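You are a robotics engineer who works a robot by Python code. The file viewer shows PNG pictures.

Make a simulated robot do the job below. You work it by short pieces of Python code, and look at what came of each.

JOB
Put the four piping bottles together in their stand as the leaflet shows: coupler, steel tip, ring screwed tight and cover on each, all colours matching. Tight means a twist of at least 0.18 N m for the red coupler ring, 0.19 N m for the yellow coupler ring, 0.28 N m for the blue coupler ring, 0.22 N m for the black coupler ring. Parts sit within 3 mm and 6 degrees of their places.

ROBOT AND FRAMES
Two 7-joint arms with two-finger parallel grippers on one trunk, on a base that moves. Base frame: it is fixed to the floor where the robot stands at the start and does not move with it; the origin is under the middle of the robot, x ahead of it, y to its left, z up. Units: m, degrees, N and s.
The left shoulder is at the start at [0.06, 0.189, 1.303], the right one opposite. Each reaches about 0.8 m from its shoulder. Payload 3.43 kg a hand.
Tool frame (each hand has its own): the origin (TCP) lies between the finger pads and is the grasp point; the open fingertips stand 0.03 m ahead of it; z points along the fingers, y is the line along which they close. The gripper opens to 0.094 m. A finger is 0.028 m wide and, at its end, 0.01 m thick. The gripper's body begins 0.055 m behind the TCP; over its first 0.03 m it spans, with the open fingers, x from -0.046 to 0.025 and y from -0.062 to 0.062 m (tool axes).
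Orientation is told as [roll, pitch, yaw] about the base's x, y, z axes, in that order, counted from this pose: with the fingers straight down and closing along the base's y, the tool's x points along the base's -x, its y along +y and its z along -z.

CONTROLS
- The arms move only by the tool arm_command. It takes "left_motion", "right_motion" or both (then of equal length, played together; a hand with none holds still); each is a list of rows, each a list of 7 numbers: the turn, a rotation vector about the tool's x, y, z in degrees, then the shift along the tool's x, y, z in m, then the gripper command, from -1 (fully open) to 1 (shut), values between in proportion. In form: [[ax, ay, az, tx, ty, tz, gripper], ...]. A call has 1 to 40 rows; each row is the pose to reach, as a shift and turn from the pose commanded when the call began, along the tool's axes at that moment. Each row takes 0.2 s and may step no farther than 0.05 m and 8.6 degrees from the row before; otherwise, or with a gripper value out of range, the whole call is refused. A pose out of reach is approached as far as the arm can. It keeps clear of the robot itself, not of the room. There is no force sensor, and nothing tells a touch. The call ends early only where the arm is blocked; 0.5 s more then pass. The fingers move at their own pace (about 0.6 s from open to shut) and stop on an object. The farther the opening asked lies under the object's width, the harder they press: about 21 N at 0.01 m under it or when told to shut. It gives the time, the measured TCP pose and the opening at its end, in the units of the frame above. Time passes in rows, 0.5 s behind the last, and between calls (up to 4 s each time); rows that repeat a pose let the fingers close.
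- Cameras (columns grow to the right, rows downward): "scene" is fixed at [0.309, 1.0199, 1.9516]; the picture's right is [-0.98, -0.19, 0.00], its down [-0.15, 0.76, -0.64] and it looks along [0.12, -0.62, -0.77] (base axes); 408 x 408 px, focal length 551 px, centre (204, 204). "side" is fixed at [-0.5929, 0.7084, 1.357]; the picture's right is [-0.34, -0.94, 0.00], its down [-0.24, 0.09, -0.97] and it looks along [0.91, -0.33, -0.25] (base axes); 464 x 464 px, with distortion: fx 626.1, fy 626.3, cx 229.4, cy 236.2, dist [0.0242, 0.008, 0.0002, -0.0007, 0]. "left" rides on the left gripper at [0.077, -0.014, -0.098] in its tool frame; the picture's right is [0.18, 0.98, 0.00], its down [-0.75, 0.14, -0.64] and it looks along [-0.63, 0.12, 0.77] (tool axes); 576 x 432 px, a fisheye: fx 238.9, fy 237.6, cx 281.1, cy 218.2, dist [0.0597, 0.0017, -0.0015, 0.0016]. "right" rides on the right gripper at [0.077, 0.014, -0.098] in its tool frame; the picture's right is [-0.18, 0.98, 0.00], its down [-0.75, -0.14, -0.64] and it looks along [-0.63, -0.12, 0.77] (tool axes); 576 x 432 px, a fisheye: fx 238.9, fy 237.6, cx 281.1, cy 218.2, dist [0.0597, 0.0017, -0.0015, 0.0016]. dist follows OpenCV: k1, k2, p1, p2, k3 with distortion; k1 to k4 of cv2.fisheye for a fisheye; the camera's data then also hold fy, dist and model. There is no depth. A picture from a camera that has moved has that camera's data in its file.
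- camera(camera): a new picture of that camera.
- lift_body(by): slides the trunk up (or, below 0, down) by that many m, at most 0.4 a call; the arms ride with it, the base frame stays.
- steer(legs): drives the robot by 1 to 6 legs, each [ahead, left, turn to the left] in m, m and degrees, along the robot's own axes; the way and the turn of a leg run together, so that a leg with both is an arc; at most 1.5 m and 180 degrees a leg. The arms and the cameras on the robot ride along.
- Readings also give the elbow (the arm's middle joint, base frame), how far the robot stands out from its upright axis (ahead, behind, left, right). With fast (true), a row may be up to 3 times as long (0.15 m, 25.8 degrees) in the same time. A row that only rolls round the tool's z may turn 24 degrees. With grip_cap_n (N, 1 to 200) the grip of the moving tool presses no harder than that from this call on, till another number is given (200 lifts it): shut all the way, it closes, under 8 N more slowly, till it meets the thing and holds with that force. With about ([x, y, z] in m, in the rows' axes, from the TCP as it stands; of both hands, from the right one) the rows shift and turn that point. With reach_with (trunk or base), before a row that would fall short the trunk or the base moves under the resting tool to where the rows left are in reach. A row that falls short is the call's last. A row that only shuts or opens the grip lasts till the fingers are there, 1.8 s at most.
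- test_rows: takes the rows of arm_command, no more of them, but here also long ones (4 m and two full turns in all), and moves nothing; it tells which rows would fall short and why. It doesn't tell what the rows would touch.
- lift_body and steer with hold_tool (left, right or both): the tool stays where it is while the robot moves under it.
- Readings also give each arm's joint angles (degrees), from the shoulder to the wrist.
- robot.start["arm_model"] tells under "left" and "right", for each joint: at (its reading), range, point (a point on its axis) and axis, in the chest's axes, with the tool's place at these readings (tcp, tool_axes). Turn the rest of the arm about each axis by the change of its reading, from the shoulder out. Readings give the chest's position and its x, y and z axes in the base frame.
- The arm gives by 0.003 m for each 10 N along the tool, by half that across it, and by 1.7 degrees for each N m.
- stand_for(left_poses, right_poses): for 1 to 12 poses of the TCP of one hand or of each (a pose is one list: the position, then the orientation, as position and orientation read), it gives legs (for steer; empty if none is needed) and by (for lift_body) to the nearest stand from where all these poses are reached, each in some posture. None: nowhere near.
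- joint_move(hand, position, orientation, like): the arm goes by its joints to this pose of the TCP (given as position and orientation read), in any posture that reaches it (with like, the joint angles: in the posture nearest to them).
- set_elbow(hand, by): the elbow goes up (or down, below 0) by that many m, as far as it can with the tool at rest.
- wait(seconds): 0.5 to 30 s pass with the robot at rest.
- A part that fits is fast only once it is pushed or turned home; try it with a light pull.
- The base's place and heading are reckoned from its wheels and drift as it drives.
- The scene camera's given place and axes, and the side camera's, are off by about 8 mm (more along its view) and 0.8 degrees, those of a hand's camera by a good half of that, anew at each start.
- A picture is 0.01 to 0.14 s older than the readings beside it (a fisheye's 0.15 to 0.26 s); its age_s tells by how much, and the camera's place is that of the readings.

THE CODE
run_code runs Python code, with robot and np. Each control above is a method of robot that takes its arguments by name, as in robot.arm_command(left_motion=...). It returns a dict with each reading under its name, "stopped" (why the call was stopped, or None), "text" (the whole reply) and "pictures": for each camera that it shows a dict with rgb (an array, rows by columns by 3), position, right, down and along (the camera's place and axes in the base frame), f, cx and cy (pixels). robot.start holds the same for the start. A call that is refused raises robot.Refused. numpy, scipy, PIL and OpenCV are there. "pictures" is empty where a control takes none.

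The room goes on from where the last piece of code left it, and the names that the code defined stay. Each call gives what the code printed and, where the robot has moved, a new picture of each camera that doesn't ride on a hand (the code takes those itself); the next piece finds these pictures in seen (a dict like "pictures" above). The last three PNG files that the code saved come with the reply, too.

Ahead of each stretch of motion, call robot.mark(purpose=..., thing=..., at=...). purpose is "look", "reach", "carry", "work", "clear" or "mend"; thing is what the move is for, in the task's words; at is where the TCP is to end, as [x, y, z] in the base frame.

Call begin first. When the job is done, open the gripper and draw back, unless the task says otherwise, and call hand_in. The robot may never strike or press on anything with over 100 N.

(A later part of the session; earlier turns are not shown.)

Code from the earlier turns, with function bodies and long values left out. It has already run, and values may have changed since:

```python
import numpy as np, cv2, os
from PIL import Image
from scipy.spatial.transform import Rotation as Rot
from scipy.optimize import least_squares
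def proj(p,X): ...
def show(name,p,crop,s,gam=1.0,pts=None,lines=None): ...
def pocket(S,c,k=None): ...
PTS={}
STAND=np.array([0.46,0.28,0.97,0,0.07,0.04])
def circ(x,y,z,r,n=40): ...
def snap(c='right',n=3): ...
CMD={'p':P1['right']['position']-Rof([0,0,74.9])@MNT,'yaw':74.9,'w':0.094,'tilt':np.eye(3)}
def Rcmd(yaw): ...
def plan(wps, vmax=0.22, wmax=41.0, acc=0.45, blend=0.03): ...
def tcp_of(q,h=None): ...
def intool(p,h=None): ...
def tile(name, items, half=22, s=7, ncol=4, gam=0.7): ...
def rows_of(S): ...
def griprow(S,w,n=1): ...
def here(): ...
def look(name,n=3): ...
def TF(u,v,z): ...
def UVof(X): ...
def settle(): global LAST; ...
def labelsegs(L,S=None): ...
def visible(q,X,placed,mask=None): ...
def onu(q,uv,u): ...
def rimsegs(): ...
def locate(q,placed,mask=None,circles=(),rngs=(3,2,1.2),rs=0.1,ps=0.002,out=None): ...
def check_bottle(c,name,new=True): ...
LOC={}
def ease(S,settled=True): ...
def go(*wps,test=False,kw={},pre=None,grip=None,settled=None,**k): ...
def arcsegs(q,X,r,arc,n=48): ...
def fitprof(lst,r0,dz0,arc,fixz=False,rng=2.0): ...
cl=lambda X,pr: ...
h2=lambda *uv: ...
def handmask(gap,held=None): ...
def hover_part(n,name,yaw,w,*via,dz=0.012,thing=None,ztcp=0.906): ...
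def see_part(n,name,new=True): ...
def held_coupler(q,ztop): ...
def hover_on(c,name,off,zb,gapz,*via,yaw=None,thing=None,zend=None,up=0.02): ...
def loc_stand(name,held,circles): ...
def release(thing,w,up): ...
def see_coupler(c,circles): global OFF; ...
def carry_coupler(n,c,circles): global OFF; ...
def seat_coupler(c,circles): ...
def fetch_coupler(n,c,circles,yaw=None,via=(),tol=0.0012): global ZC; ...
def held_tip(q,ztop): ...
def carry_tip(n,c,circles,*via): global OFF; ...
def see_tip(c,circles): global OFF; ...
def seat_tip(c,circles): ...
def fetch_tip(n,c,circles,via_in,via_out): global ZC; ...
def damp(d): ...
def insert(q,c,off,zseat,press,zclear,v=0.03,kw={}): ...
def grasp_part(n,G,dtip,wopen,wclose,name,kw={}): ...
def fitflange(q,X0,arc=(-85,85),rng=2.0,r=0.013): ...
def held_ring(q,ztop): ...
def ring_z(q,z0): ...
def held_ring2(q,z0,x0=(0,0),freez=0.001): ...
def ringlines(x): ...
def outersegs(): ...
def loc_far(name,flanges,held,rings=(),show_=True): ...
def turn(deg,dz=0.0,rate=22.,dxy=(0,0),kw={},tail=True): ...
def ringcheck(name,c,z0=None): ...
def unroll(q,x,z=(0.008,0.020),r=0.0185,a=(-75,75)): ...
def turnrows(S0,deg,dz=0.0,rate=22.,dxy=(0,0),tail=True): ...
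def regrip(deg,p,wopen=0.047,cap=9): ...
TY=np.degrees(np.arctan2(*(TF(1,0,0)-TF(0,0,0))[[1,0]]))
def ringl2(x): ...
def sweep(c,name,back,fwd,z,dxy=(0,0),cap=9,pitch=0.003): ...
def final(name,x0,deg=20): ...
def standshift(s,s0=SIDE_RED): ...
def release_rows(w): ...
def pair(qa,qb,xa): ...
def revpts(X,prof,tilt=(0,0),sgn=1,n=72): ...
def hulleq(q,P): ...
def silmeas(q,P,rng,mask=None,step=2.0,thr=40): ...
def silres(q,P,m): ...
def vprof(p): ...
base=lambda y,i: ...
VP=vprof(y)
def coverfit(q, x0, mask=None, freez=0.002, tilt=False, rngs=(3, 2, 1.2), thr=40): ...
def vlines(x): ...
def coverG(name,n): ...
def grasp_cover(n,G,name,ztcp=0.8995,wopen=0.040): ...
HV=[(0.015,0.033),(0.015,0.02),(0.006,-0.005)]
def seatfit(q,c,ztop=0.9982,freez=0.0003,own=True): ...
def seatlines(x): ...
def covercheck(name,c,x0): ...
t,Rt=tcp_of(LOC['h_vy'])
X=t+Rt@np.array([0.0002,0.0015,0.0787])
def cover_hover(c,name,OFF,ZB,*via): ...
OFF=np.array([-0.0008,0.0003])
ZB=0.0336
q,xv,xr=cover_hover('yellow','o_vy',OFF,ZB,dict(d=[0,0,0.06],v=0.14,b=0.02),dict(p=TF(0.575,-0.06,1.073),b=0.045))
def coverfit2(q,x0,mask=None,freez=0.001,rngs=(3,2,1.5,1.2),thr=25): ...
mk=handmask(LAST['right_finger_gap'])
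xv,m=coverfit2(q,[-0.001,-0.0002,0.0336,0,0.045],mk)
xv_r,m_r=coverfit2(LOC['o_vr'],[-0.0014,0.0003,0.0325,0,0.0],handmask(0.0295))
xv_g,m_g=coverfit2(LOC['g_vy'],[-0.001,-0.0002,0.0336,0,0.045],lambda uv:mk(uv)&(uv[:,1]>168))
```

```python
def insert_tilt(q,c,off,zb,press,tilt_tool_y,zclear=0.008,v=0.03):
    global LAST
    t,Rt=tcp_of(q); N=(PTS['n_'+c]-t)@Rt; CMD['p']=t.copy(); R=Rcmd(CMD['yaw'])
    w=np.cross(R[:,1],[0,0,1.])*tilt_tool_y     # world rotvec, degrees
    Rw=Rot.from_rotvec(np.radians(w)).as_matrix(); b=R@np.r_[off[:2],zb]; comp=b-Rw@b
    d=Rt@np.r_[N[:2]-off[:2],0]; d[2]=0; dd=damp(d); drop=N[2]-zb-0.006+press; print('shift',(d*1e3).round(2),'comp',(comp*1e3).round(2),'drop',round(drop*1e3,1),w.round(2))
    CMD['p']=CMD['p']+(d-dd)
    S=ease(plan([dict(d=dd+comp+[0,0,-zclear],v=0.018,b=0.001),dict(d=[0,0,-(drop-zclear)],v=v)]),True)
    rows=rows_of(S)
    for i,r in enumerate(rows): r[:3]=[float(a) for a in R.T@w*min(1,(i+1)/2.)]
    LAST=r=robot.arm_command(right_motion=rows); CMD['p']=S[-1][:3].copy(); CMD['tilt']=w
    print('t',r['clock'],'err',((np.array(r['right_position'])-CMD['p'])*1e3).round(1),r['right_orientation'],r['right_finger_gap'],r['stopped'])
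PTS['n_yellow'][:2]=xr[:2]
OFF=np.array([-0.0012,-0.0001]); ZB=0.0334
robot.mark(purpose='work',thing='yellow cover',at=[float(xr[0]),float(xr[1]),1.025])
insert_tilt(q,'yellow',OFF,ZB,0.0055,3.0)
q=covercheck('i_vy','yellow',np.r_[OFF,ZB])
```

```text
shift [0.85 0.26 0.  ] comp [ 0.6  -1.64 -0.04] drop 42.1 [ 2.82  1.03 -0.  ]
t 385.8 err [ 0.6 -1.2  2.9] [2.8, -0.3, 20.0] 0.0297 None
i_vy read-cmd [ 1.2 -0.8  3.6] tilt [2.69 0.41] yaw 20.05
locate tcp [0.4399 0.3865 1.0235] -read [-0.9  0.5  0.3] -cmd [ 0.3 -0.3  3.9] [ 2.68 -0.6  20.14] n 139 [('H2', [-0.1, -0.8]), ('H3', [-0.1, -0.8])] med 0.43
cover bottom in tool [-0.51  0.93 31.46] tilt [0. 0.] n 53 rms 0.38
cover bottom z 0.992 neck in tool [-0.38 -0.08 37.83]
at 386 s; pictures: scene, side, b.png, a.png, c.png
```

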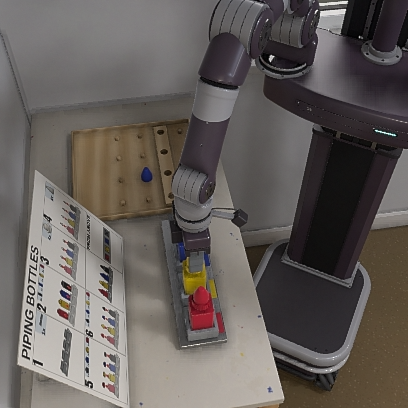

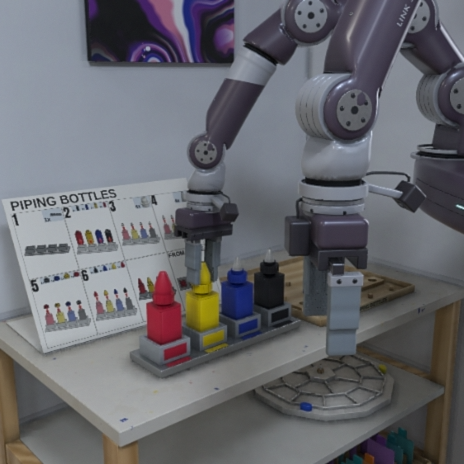

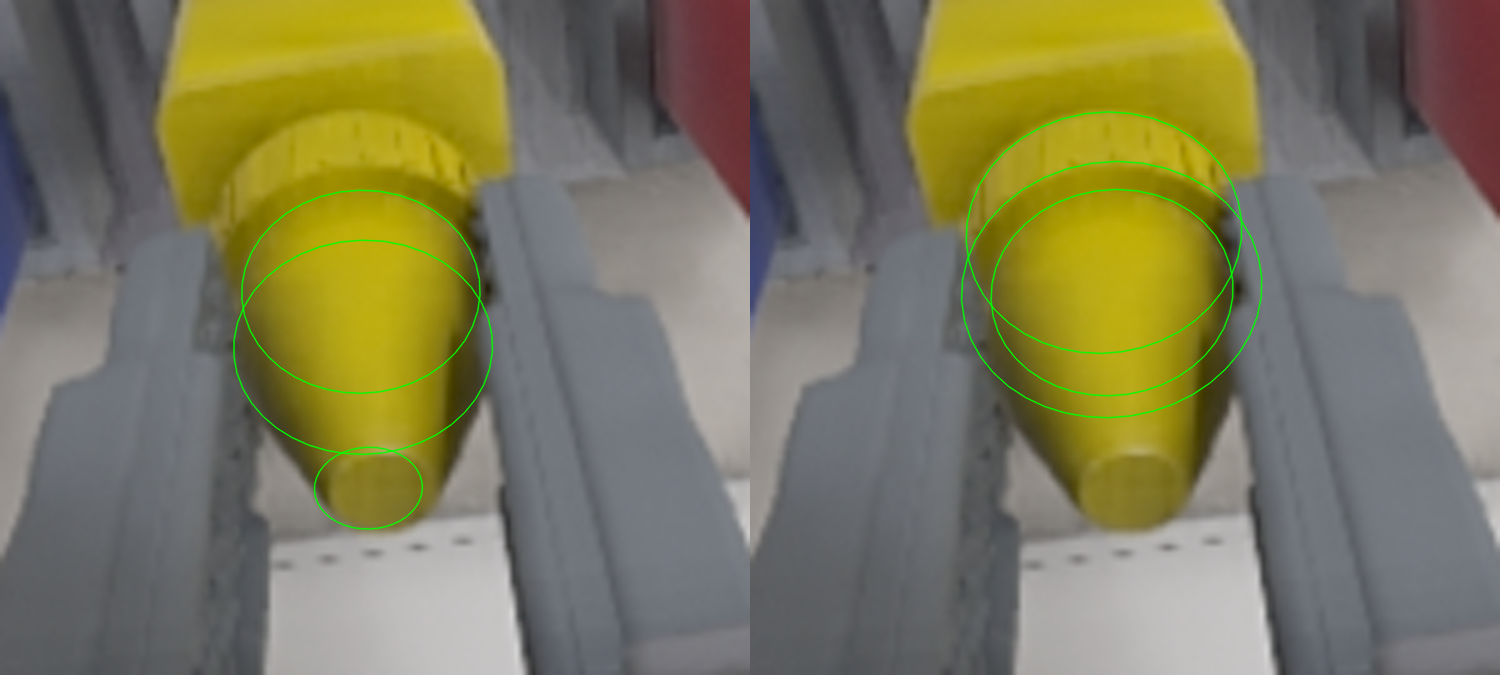

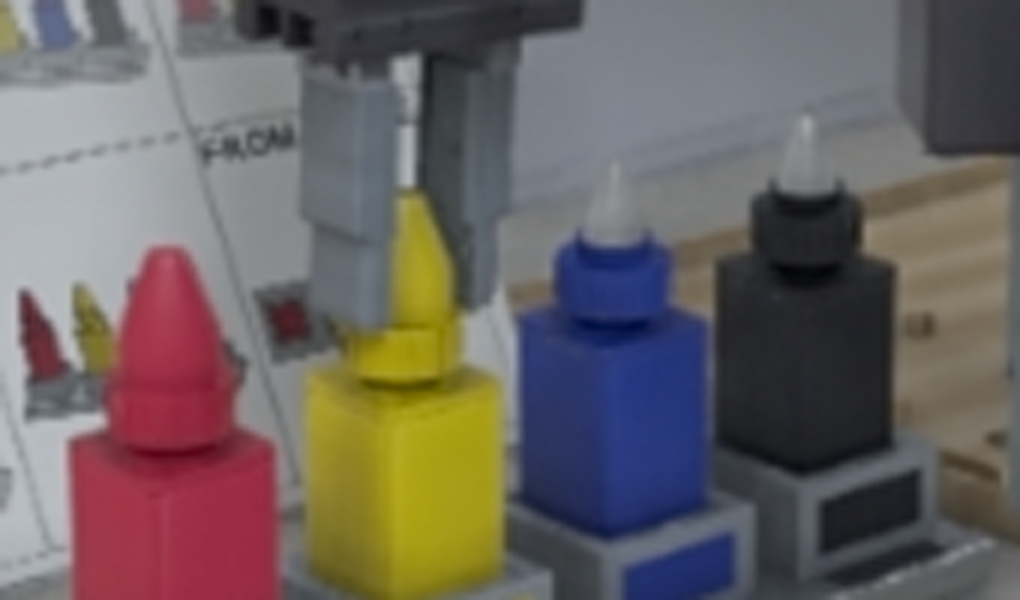

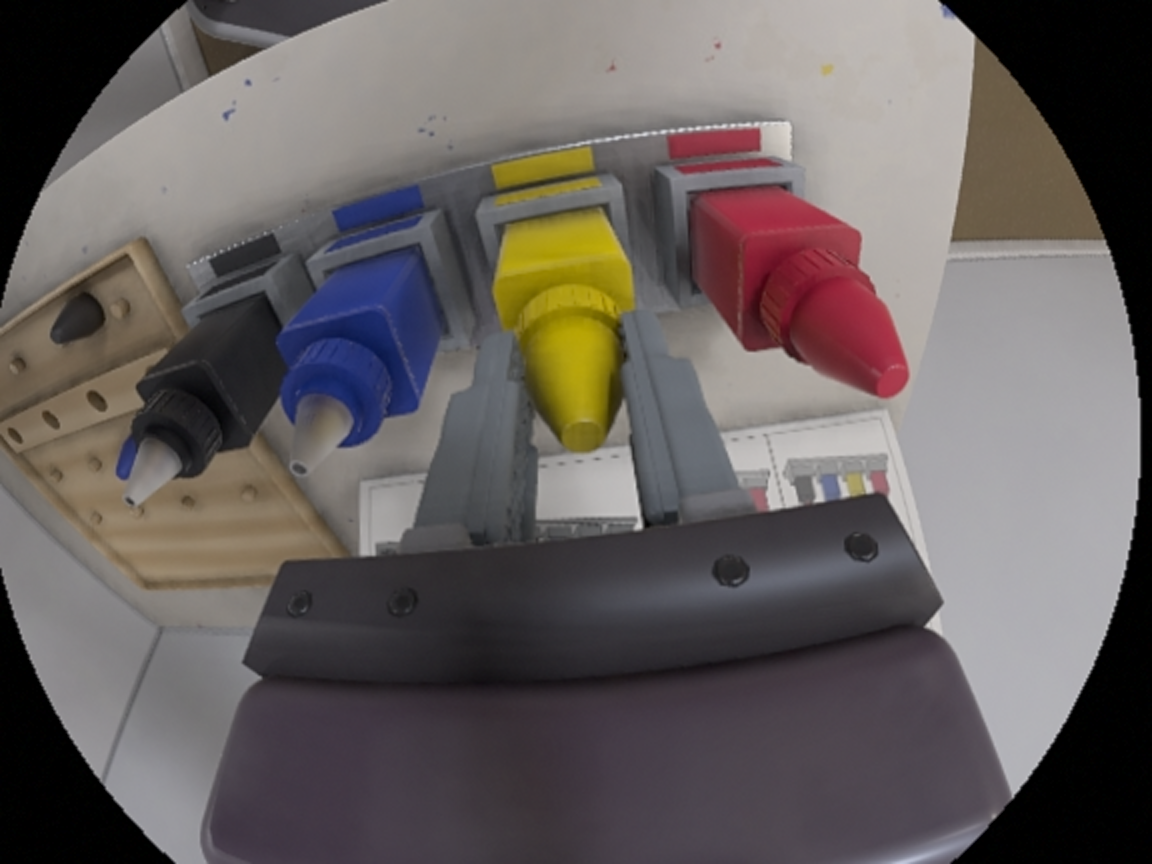

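```python
g=lambda w:float(np.clip(1-2*w/0.094,-1,1))
LAST=r=robot.arm_command(right_motion=[[0,0,0,0,0,0.001,g(CMD['w'])],[0,0,0,0,0,0.002,g(CMD['w'])]])
Rr=Rot.from_rotvec(np.radians(CMD['tilt'])).as_matrix()@Rcmd(CMD['yaw']); CMD['p']=CMD['p']+Rr[:,2]*0.002
print(((np.array(r['right_position'])-CMD['p'])*1e3).round(1))
q=look('i_vy2'); show('c.png',intool(q),(215,120,365,255),5,0.7,lines=vlines(np.r_[OFF,ZB,0,0]))
robot.mark(purpose='clear',thing='yellow cover',at=[float(v) for v in CMD['p']+[0,0,0.053]])
LAST=r=robot.arm_command(right_motion=[[0,0,0,0,0,-0.003,g(CMD['w'])],[0,0,0,0,0,-0.005,g(CMD['w'])],[0,0,0,0,0,-0.005,g(0.044)]]); CMD['p']=CMD['p']-Rr[:,2]*0.005; CMD['w']=0.044
go(dict(d=[0,0,0.047]))
G=hover_part('v_blue','h_vb',TY+20,0.044,dict(p=TF(0.585,-0.05,1.07),b=0.06),thing='blue cover',ztcp=0.8995)
G=coverG('h_vb','v_blue'); s=snap('side'); show('b.png',s,(120,230,330,390),5,0.8)
```

```text
[ 0.8 -1.4  4.9]
i_vy2 read-cmd [ 0.8 -1.2  5.5] tilt [2.73 0.84] yaw 20.15
t 389.3 cmd [0.4397 0.3866 1.0696] 20.1 err [ 0.3 -2.9 -2. ] tilt [-0.09 -0.03] yaw 20.3 gap 0.0444 q [1.2, 33.6, 36.6, 74.3, -0.2, 35.4, 53.6] stop None
t 393.3 cmd [0.6316 0.0649 0.9428] 40.1 err [ 1.3 -0.5 -2.6] tilt [-0.24 -0.33] yaw 39.8 gap 0.0444 q [57.8, 38.1, 52.3, 81.6, -0.9, 7.8, -21.8] stop None
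h_vb read-cmd [ 2.3 -0.4 -2.4] tilt [-0.15 -0.19] yaw 39.79
locate tcp [0.6332 0.0632 0.9409] -read [-0.7 -1.3  0.6] -cmd [ 1.6 -1.8 -1.8] [-2.800e-01 -3.000e-02  3.982e+01] n 0 [('H1', [-0.1, 0.0]), ('H2', [0.1, 0.0]), ('H3', [-0.0, -0.0]), ('H4', [-0.0, -0.0])] med 0.24
v_blue moved [-0.56 -0.76  0.  ] r 4.83 rms 0.12 in tool [ 1.03  2.32 40.15]
cover bottom in tool [ 0.99  2.4  75.4 ] tilt [-0.  0.] n 64 rms 0.13
floor 0.8655
at 393 s; pictures: scene, side, c.png, a.png, b.png
```

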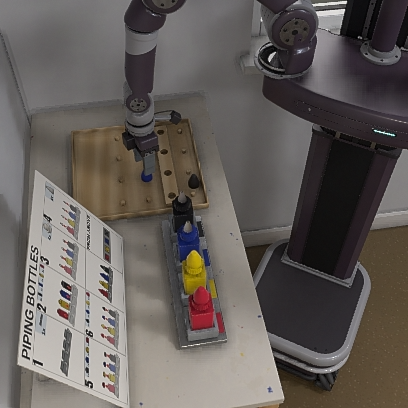

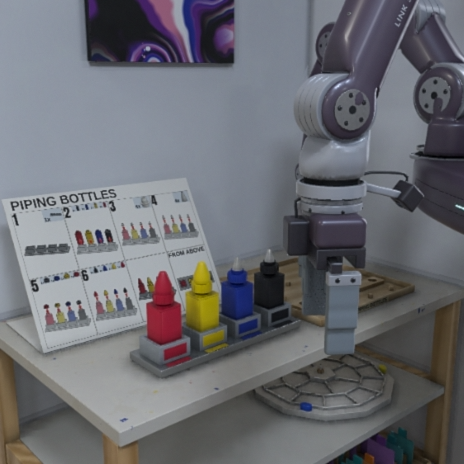

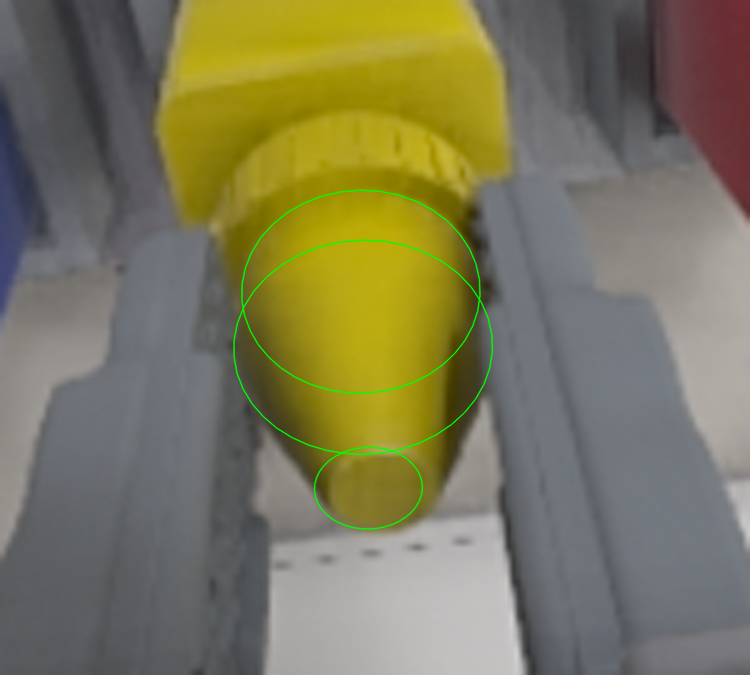

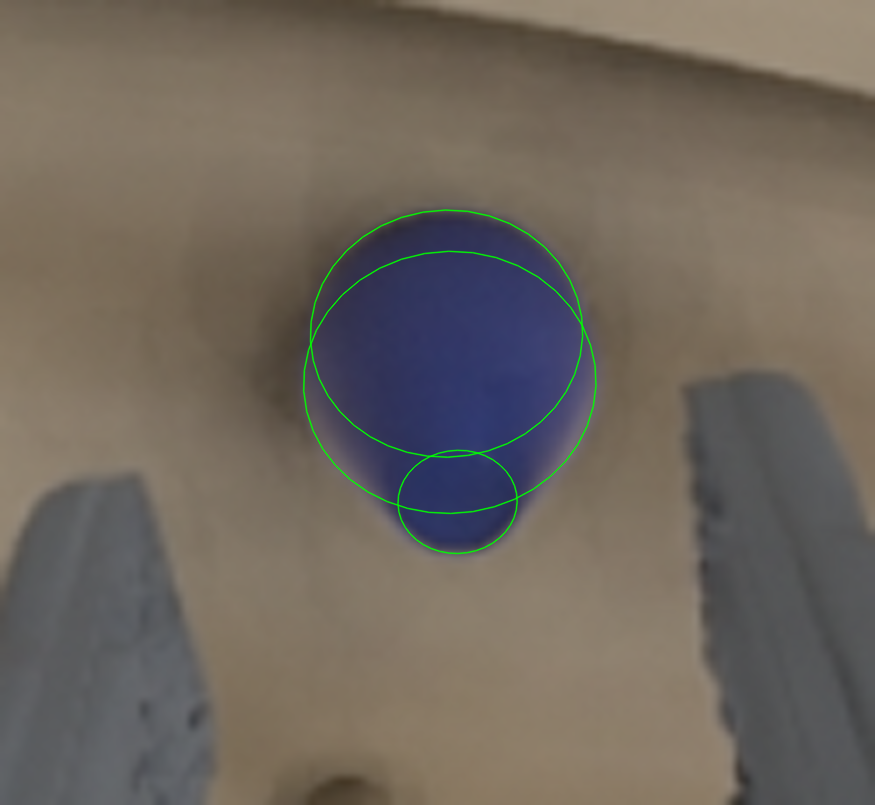

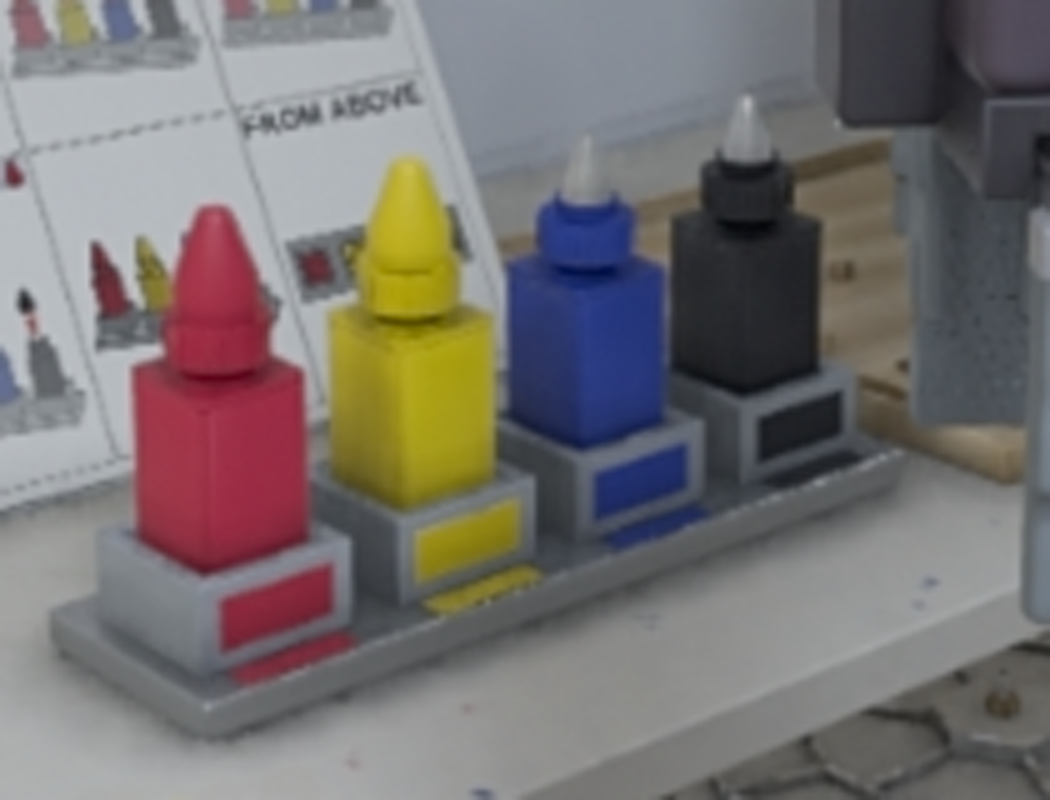

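```python
xv=grasp_cover('v_blue',G,'g_vb')
xv2,m=coverfit2(LOC['g_vb'],np.r_[xv[:3],0,0],handmask(LAST['right_finger_gap']))
```

```text
t 395.3 cmd [0.6311 0.0641 0.8995] 40.1 err [ 1.1  0.3 -0.4] tilt [0.08 0.06] yaw 40.1 gap 0.0291 q [57.8, 46.8, 51.9, 75.9, 2.5, 5.5, -25.5] stop None
g_vb read-cmd [ 0.9  0.7 -0.6] tilt [0.16 0.18] yaw 40.08
locate tcp [0.6311 0.0635 0.8992] -read [-0.9 -1.4  0.3] -cmd [-0.  -0.7 -0.3] [ 0.21  0.05 40.13] n 0 [('H2', [-0.0, 0.0]), ('H3', [0.0, 0.1]), ('H4', [-0.0, -0.1])] med 0.24
expected top in tool [-0.43  0.52 -2.8 ]
cover bottom in tool [-0.28  0.15 34.03] tilt [0. 0.] n 55 rms 0.2
cover bottom in tool [ 0.2   0.09 32.64] tilt [1.48 0.43] n 74 rms 0.14
at 395 s; pictures: scene, side, a.png
```

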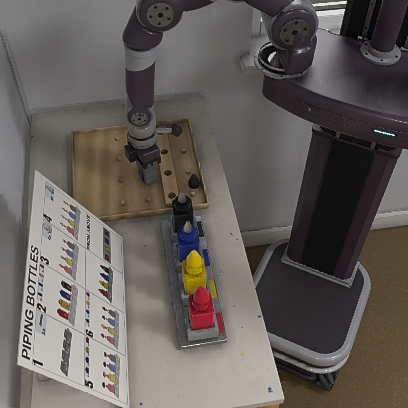

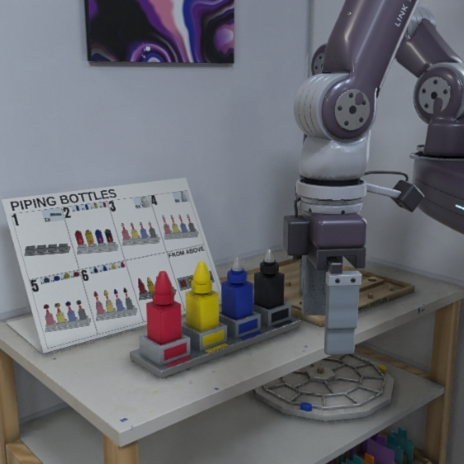

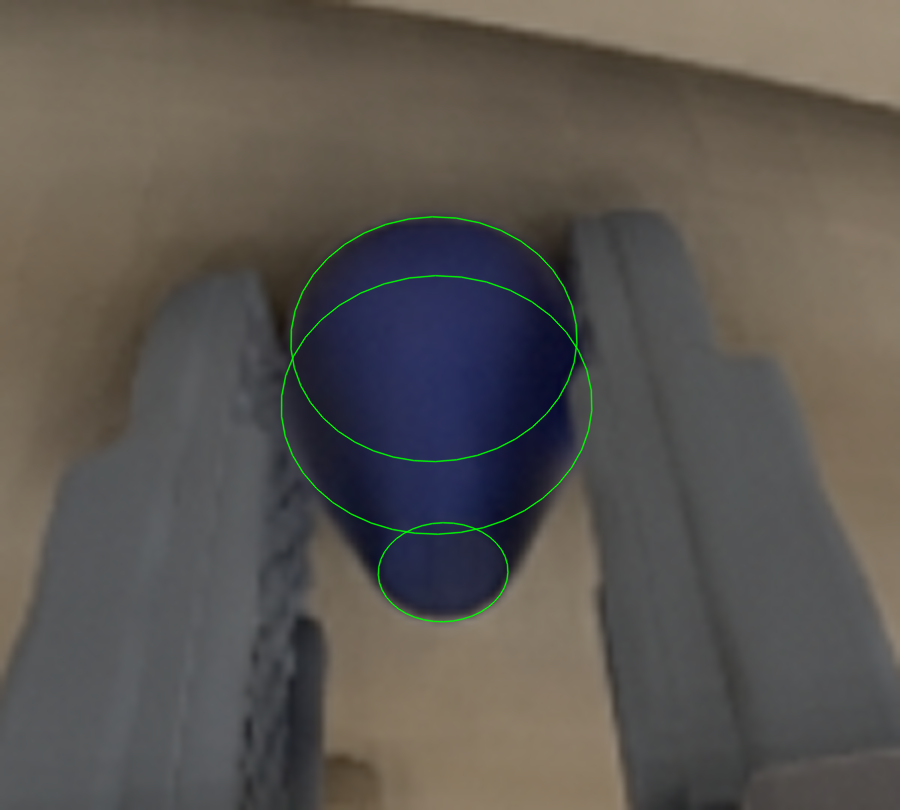

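```python
xb_,_=seatfit(LOC['i_vy'],'blue',own=False); PTS['n_blue'][:2]=0.5*(xb_[:2]+pocket(STAND,'blue')[:2])
OFF=np.array([-0.0002,0.0002]); ZB=0.0334
q,xv,xr=cover_hover('blue','o_vb',OFF,ZB,dict(d=[0,0,0.045],v=0.13,b=0.015),dict(p=TF(0.585,-0.07,1.073),b=0.05))
xv2,m=coverfit2(q,np.r_[OFF,ZB,0,0],handmask(LAST['right_finger_gap']))
def oncover(q,c):
    N=PTS['n_'+c]; x=np.r_[N[:2],0.9917]
    P=lambda y:revpts(y,VP)
    mk=handmask(q['read']['right_finger_gap'],HV)
    # ring first (bottom edge and shoulder), then the cover's cone and top
    for rg in (3,2,1.2):
        m=silmeas(q,P(x),rg,mk,step=1.2); c0=proj(q,x+[0,0,0.0127])[0]; ax=proj(q,x+[0,0,0.037])[0]-c0; m=m[(m-c0)@ax/(ax@ax)>0.15]
        r=least_squares(lambda y:np.r_[silres(q,P(y),m),(y[:2]-N[:2])/0.0008*0.3],x,loss='cauchy',f_scale=0.3,x_scale=1e-3); x=r.x
    print(c,'cover bottom',x.round(4),'vs neck',((x[:2]-N[:2])*1e3).round(1),len(m)); return (q,x+[0,0,0.01],[circ(x[0],x[1],x[2]+z,r) for r,z in VP]+[circ(x[0],x[1],0.9917,0.0185),circ(x[0],x[1],0.9766,0.0184)],c,m)
tile('b.png',[oncover(q,'yellow'),oncover(q,'red'),oncover(LOC['i_vy'],'red')],half=45,s=7,ncol=3)
```

```text
blue ring top [0.4685 0.309  0.9982] moved [-1.63  0.54] vs pocket [-1.24  0.82] rms 0.17
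t 398.8 cmd [0.469  0.3083 1.0601] 20.1 err [-1.2  1.1 -0.3] tilt [ 0.07 -0.19] yaw 20.2 gap 0.0291 q [8.6, 23.6, 43.8, 87.0, -0.2, 25.4, 46.4] stop None
o_vb read-cmd [-1.1  1.1 -0. ] tilt [-0.04 -0.07] yaw 20.22
locate tcp [0.4687 0.3099 1.0608] -read [0.9 0.4 0.7] -cmd [-0.2  1.6  0.7] [-0.09 -0.08 20.17] n 127 [('H1', [-0.1, -0.1]), ('H2', [-0.1, -0.2]), ('H3', [-0.1, -0.2]), ('H4', [-0.1, -0.4])] med 0.41
cover bottom in tool [-0.09  0.15 33.53] tilt [0. 0.] n 54 rms 0.27
blue ring top [0.4694 0.3084 0.9982] moved [ 0.29 -0.22] vs pocket [-0.32  0.19] rms 0.1
ring in tool [ 1.000e-02 -1.580e+00  6.258e+01]
cover bottom in tool [ 0.71  0.   31.17] tilt [2.66 0.87] n 73 rms 0.16
yellow cover bottom [0.4407 0.3872 0.9923] vs neck [ 0.6 -1.1] 54
red cover bottom [0.4111 0.4608 0.9957] vs neck [-0.1 -7.3] 55
red cover bottom [0.4076 0.4609 0.9966] vs neck [-3.6 -7.2] 73
at 399 s; pictures: scene, side, a.png, b.png
```

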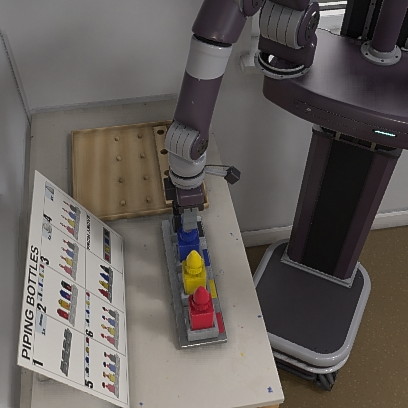

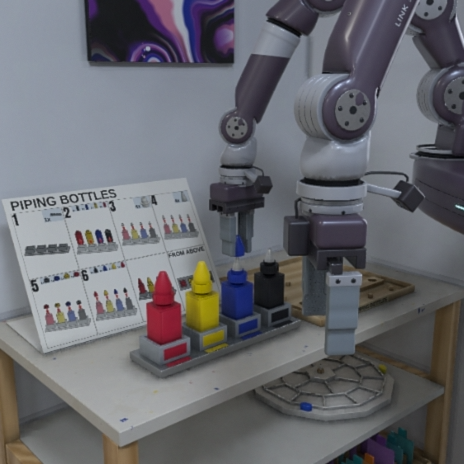

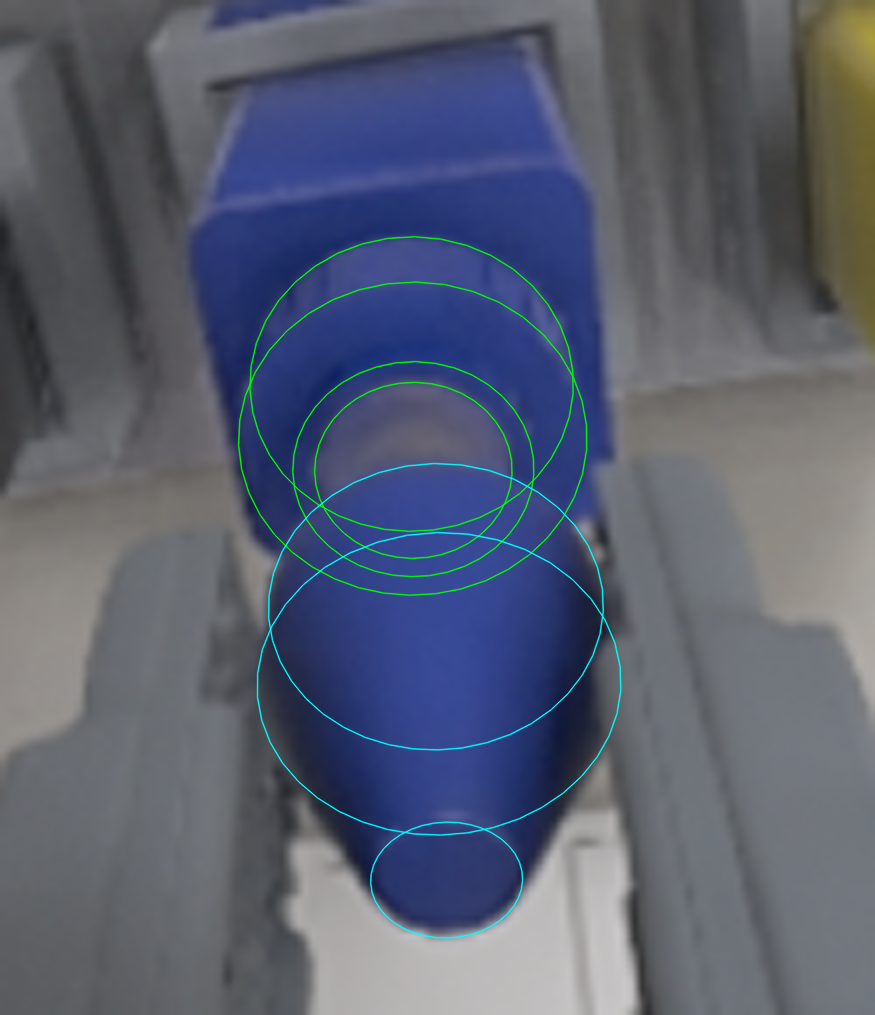

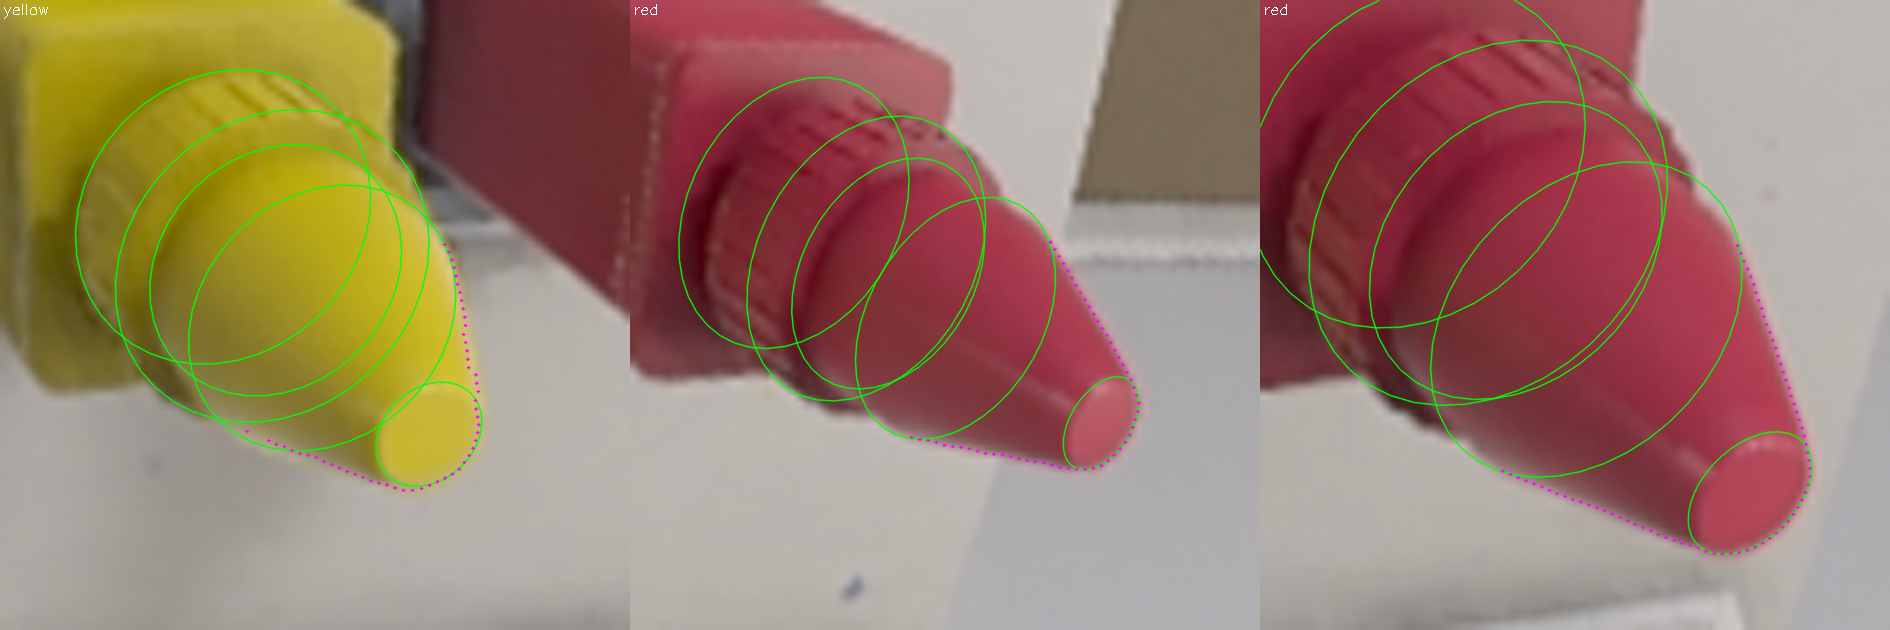

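```python
PTS['n_blue'][:2]=xr[:2]
OFF=np.array([0.0,0.0001]); ZB=0.0330
robot.mark(purpose='work',thing='blue cover',at=[float(xr[0]),float(xr[1]),1.024])
insert(q,'blue',OFF,ZB+0.006,0.0062,0.008,v=0.03)
q=covercheck('i_vb','blue',np.r_[OFF,ZB])
```

```text
shift [ 0.54 -1.57  0.  ] drop 42.3
t 400.9 cmd [0.4693 0.3083 1.0185] 20.1 err [-1.4 -1.5  6.3] tilt [ 0.1  -0.28] yaw 20.2 gap 0.0294 q [8.8, 29.5, 45.2, 83.6, -0.5, 21.6, 46.3] stop None
i_vb read-cmd [-1.  -0.9  6.4] tilt [ 0.18 -0.35] yaw 20.22
locate tcp [0.4683 0.3085 1.0253] -read [0.  1.1 0.4] -cmd [-1.   0.2  6.8] [-0.06 -0.46 20.19] n 131 [('H1', [-0.1, -0.2]), ('H2', [-0.1, -0.3]), ('H3', [-0.1, -0.4]), ('H4', [-0.2, -0.5])] med 0.61
cover bottom in tool [ 0.2   0.18 33.  ] tilt [0. 0.] n 57 rms 0.18
cover bottom z 0.9923 neck in tool [-0.62 -0.5  39.61]
at 401 s; pictures: scene, side, b.png, a.png, c.png
```

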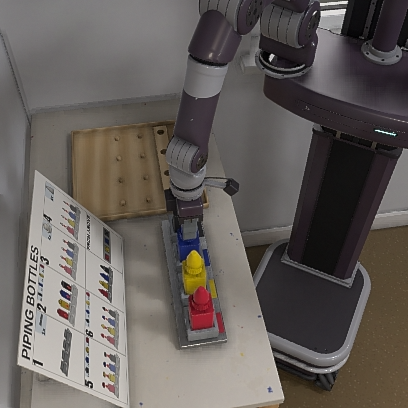

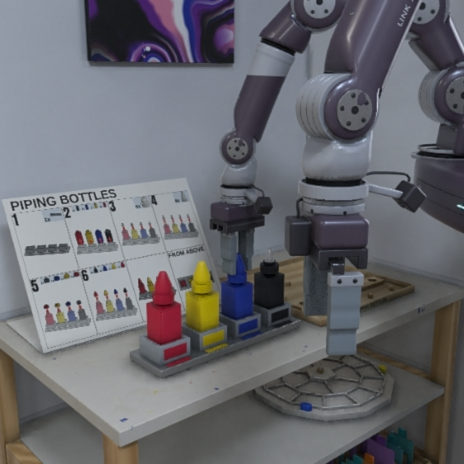

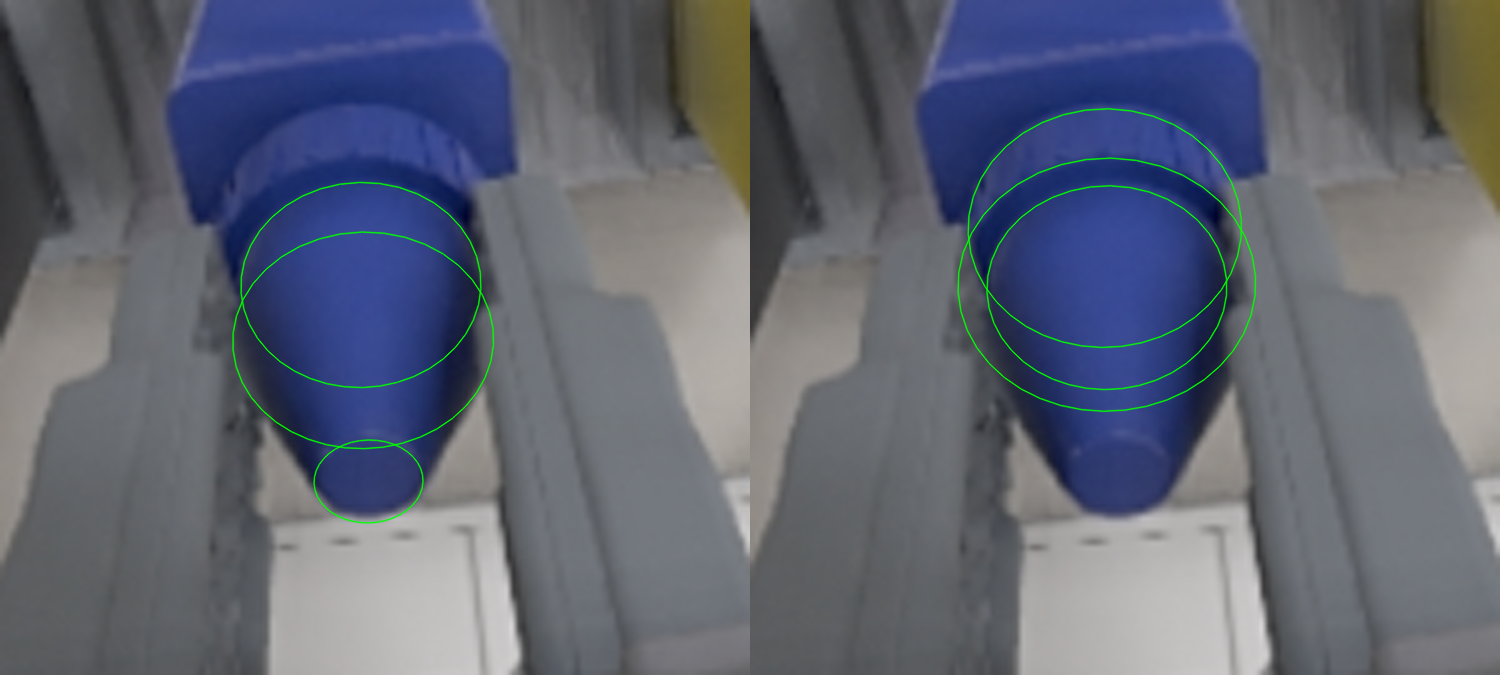

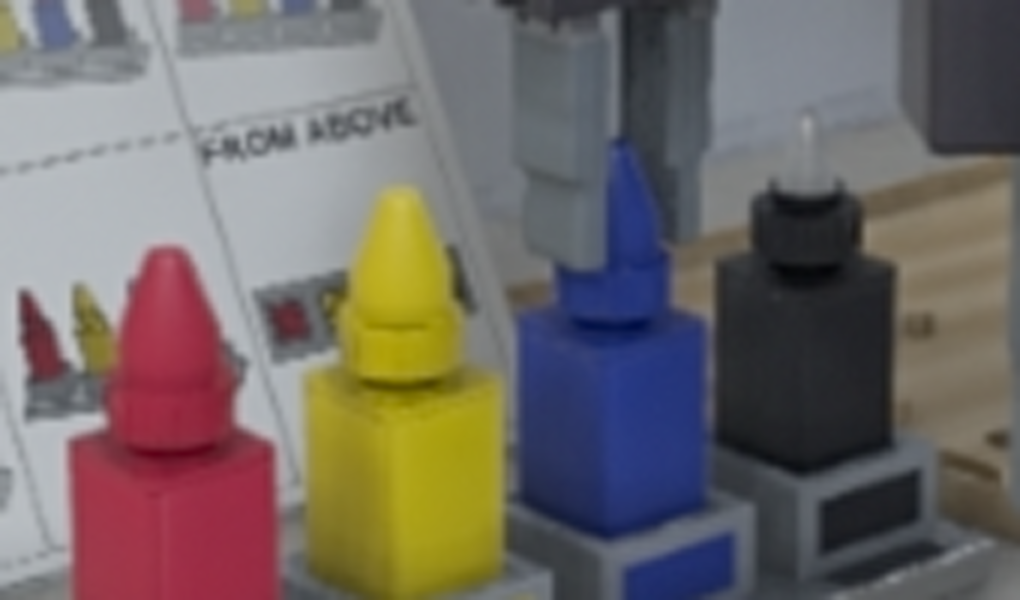

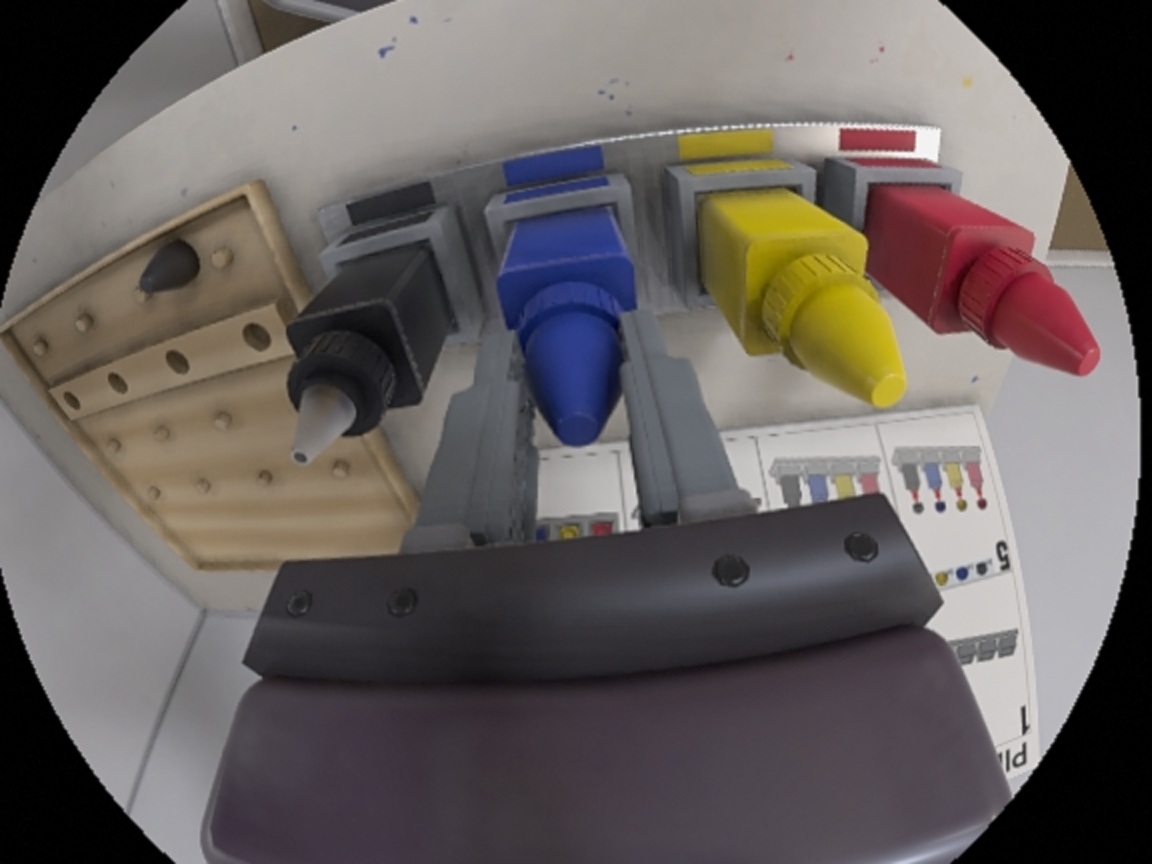

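```python
q=LOC['h_vy']
uc,vc=UVof(PTS['v_black']); print(uc,vc)
def ortho(q,z,u0,v0,half=0.06,res=0.00015):
    n=int(2*half/res); U,V=np.meshgrid(u0+(np.arange(n)-n/2)*res,v0-(np.arange(n)-n/2)*res)
    o=TF(0,0,z); X=o+U.ravel()[:,None]*(TF(1,0,z)-o)+V.ravel()[:,None]*(TF(0,1,z)-o)
    uv=proj(q,X).reshape(n,n,2).astype(np.float32)-0.5
    im=cv2.remap(q['rgb'],uv[...,0],uv[...,1],cv2.INTER_CUBIC); im=((im/255.)**0.7*255).astype(np.uint8).copy()
    T=lambda u,v:(int(round((u-u0)/res+n/2)),int(round(n/2-(v-v0)/res)))
    cv2.circle(im,T(u0,v0),int(0.0149/res),(0,255,0),1)
    for s in(1,-1): cv2.rectangle(im,T(u0-0.014,v0+s*0.019),T(u0+0.014,v0+s*0.029),(255,0,255),1)
    for k in range(-5,6): cv2.line(im,T(u0+k*0.01,v0-0.058),T(u0+k*0.01,v0-0.055),(255,255,255),1); cv2.line(im,T(u0+0.058,v0+k*0.01),T(u0+0.055,v0+k*0.01),(255,255,255),1)
    return im
Image.fromarray(np.hstack([ortho(LOC['h_vy'],0.876,uc,vc),ortho(LOC['o_rk'],0.876,uc,vc)])).save('a.png')
```

```text
0.49543371218403776 -0.11249426744902363
at 401 s; pictures: a.png
```

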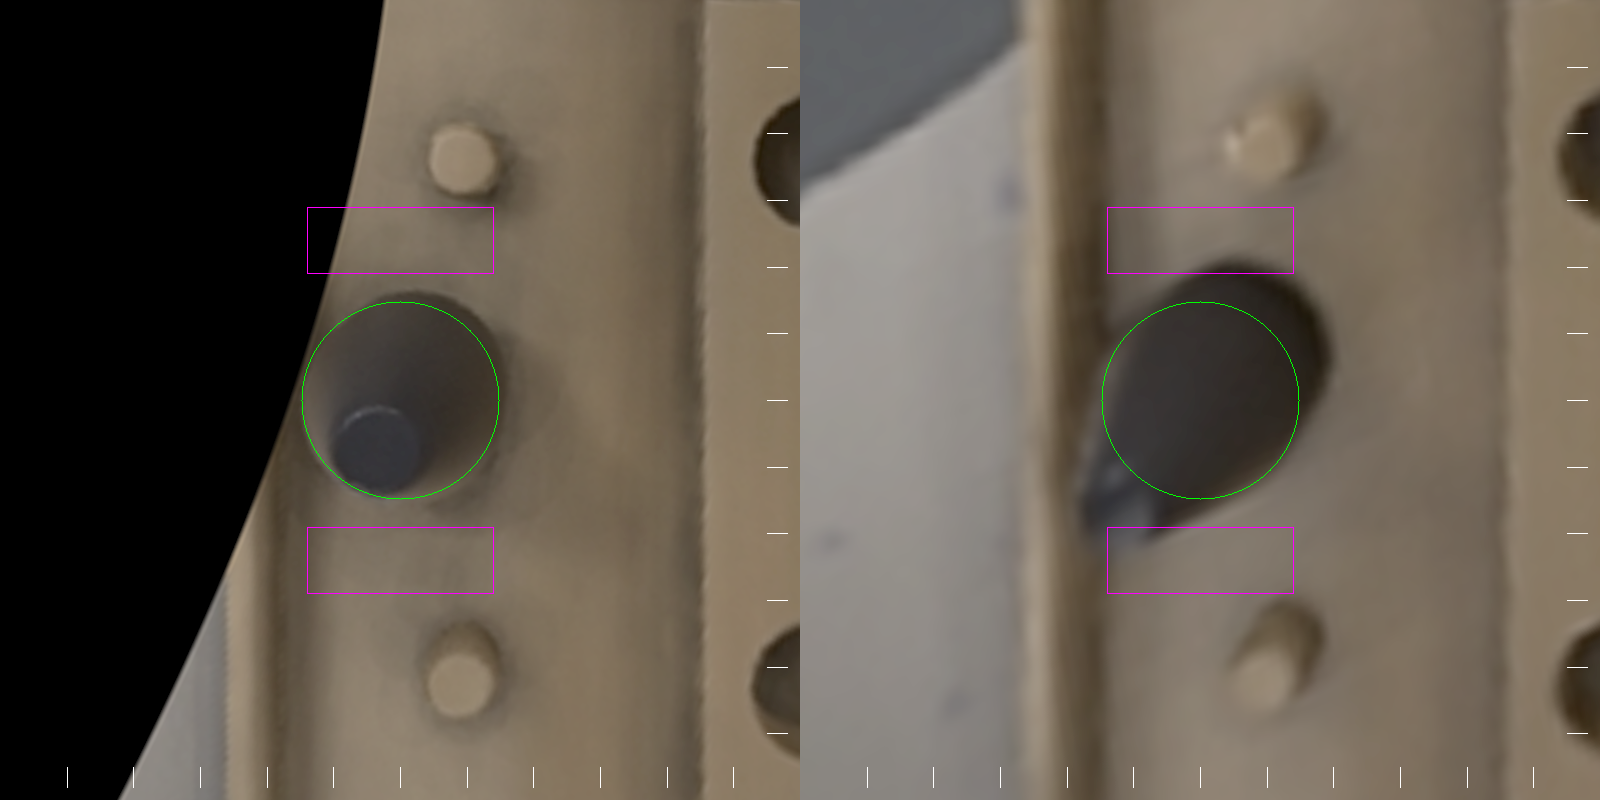

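```python
def release_press(thing,ease_,w,up):
    robot.mark(purpose='clear',thing=thing,at=[float(v) for v in CMD['p']+[0,0,up+ease_]])
    S=np.repeat(here(),2,0); S[:,2]+=[0.6*ease_,ease_]; S=griprow(S,w)
    go(dict(d=[0,0,up]),pre=S)
release_press('blue cover',0.006,0.037,0.046)
G=hover_part('v_black','h_vk',TY-2,0.037,dict(p=TF(0.515,-0.06,1.07),b=0.06),thing='black cover',ztcp=0.8995)
G=coverG('h_vk','v_black'); show('b.png',LOC['h_vk'],(0,0,576,432),2,0.8); s=snap('side'); show('c.png',s,(120,230,330,390),5,0.8)
```

```text
t 403.5 cmd [0.4693 0.3083 1.0705] 20.1 err [-0.4 -0.2 -0.4] tilt [ 0.07 -0.19] yaw 20.2 gap 0.0371 q [8.9, 22.2, 43.1, 88.0, -0.2, 26.5, 45.9] stop None
t 406.2 cmd [0.5039 0.0648 0.943 ] 18.1 err [ 0.6 -0.9 -0.2] tilt [0.   0.32] yaw 18.2 gap 0.0371 q [47.2, 21.5, 71.3, 95.6, -0.4, -8.3, 9.9] stop None
h_vk read-cmd [0.2 0.5 0.4] tilt [-0.06  0.23] yaw 18.16
locate tcp [0.5037 0.0655 0.9464] -read [-0.4  0.2  3. ] -cmd [-0.2  0.7  3.4] [ 0.04  0.26 18.22] n 56 [('H1', [-0.0, -0.0]), ('H2', [-0.0, -0.2])] med 0.3
v_black moved [2.92 0.82 0.  ] r 7.2 rms 0.08 in tool [-3.23 -0.95 45.37]
cover bottom in tool [-1.52 -1.16 82.25] tilt [-0. -0.] n 53 rms 0.19
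floor 0.8641
at 406 s; pictures: scene, side, a.png, b.png, c.png
```

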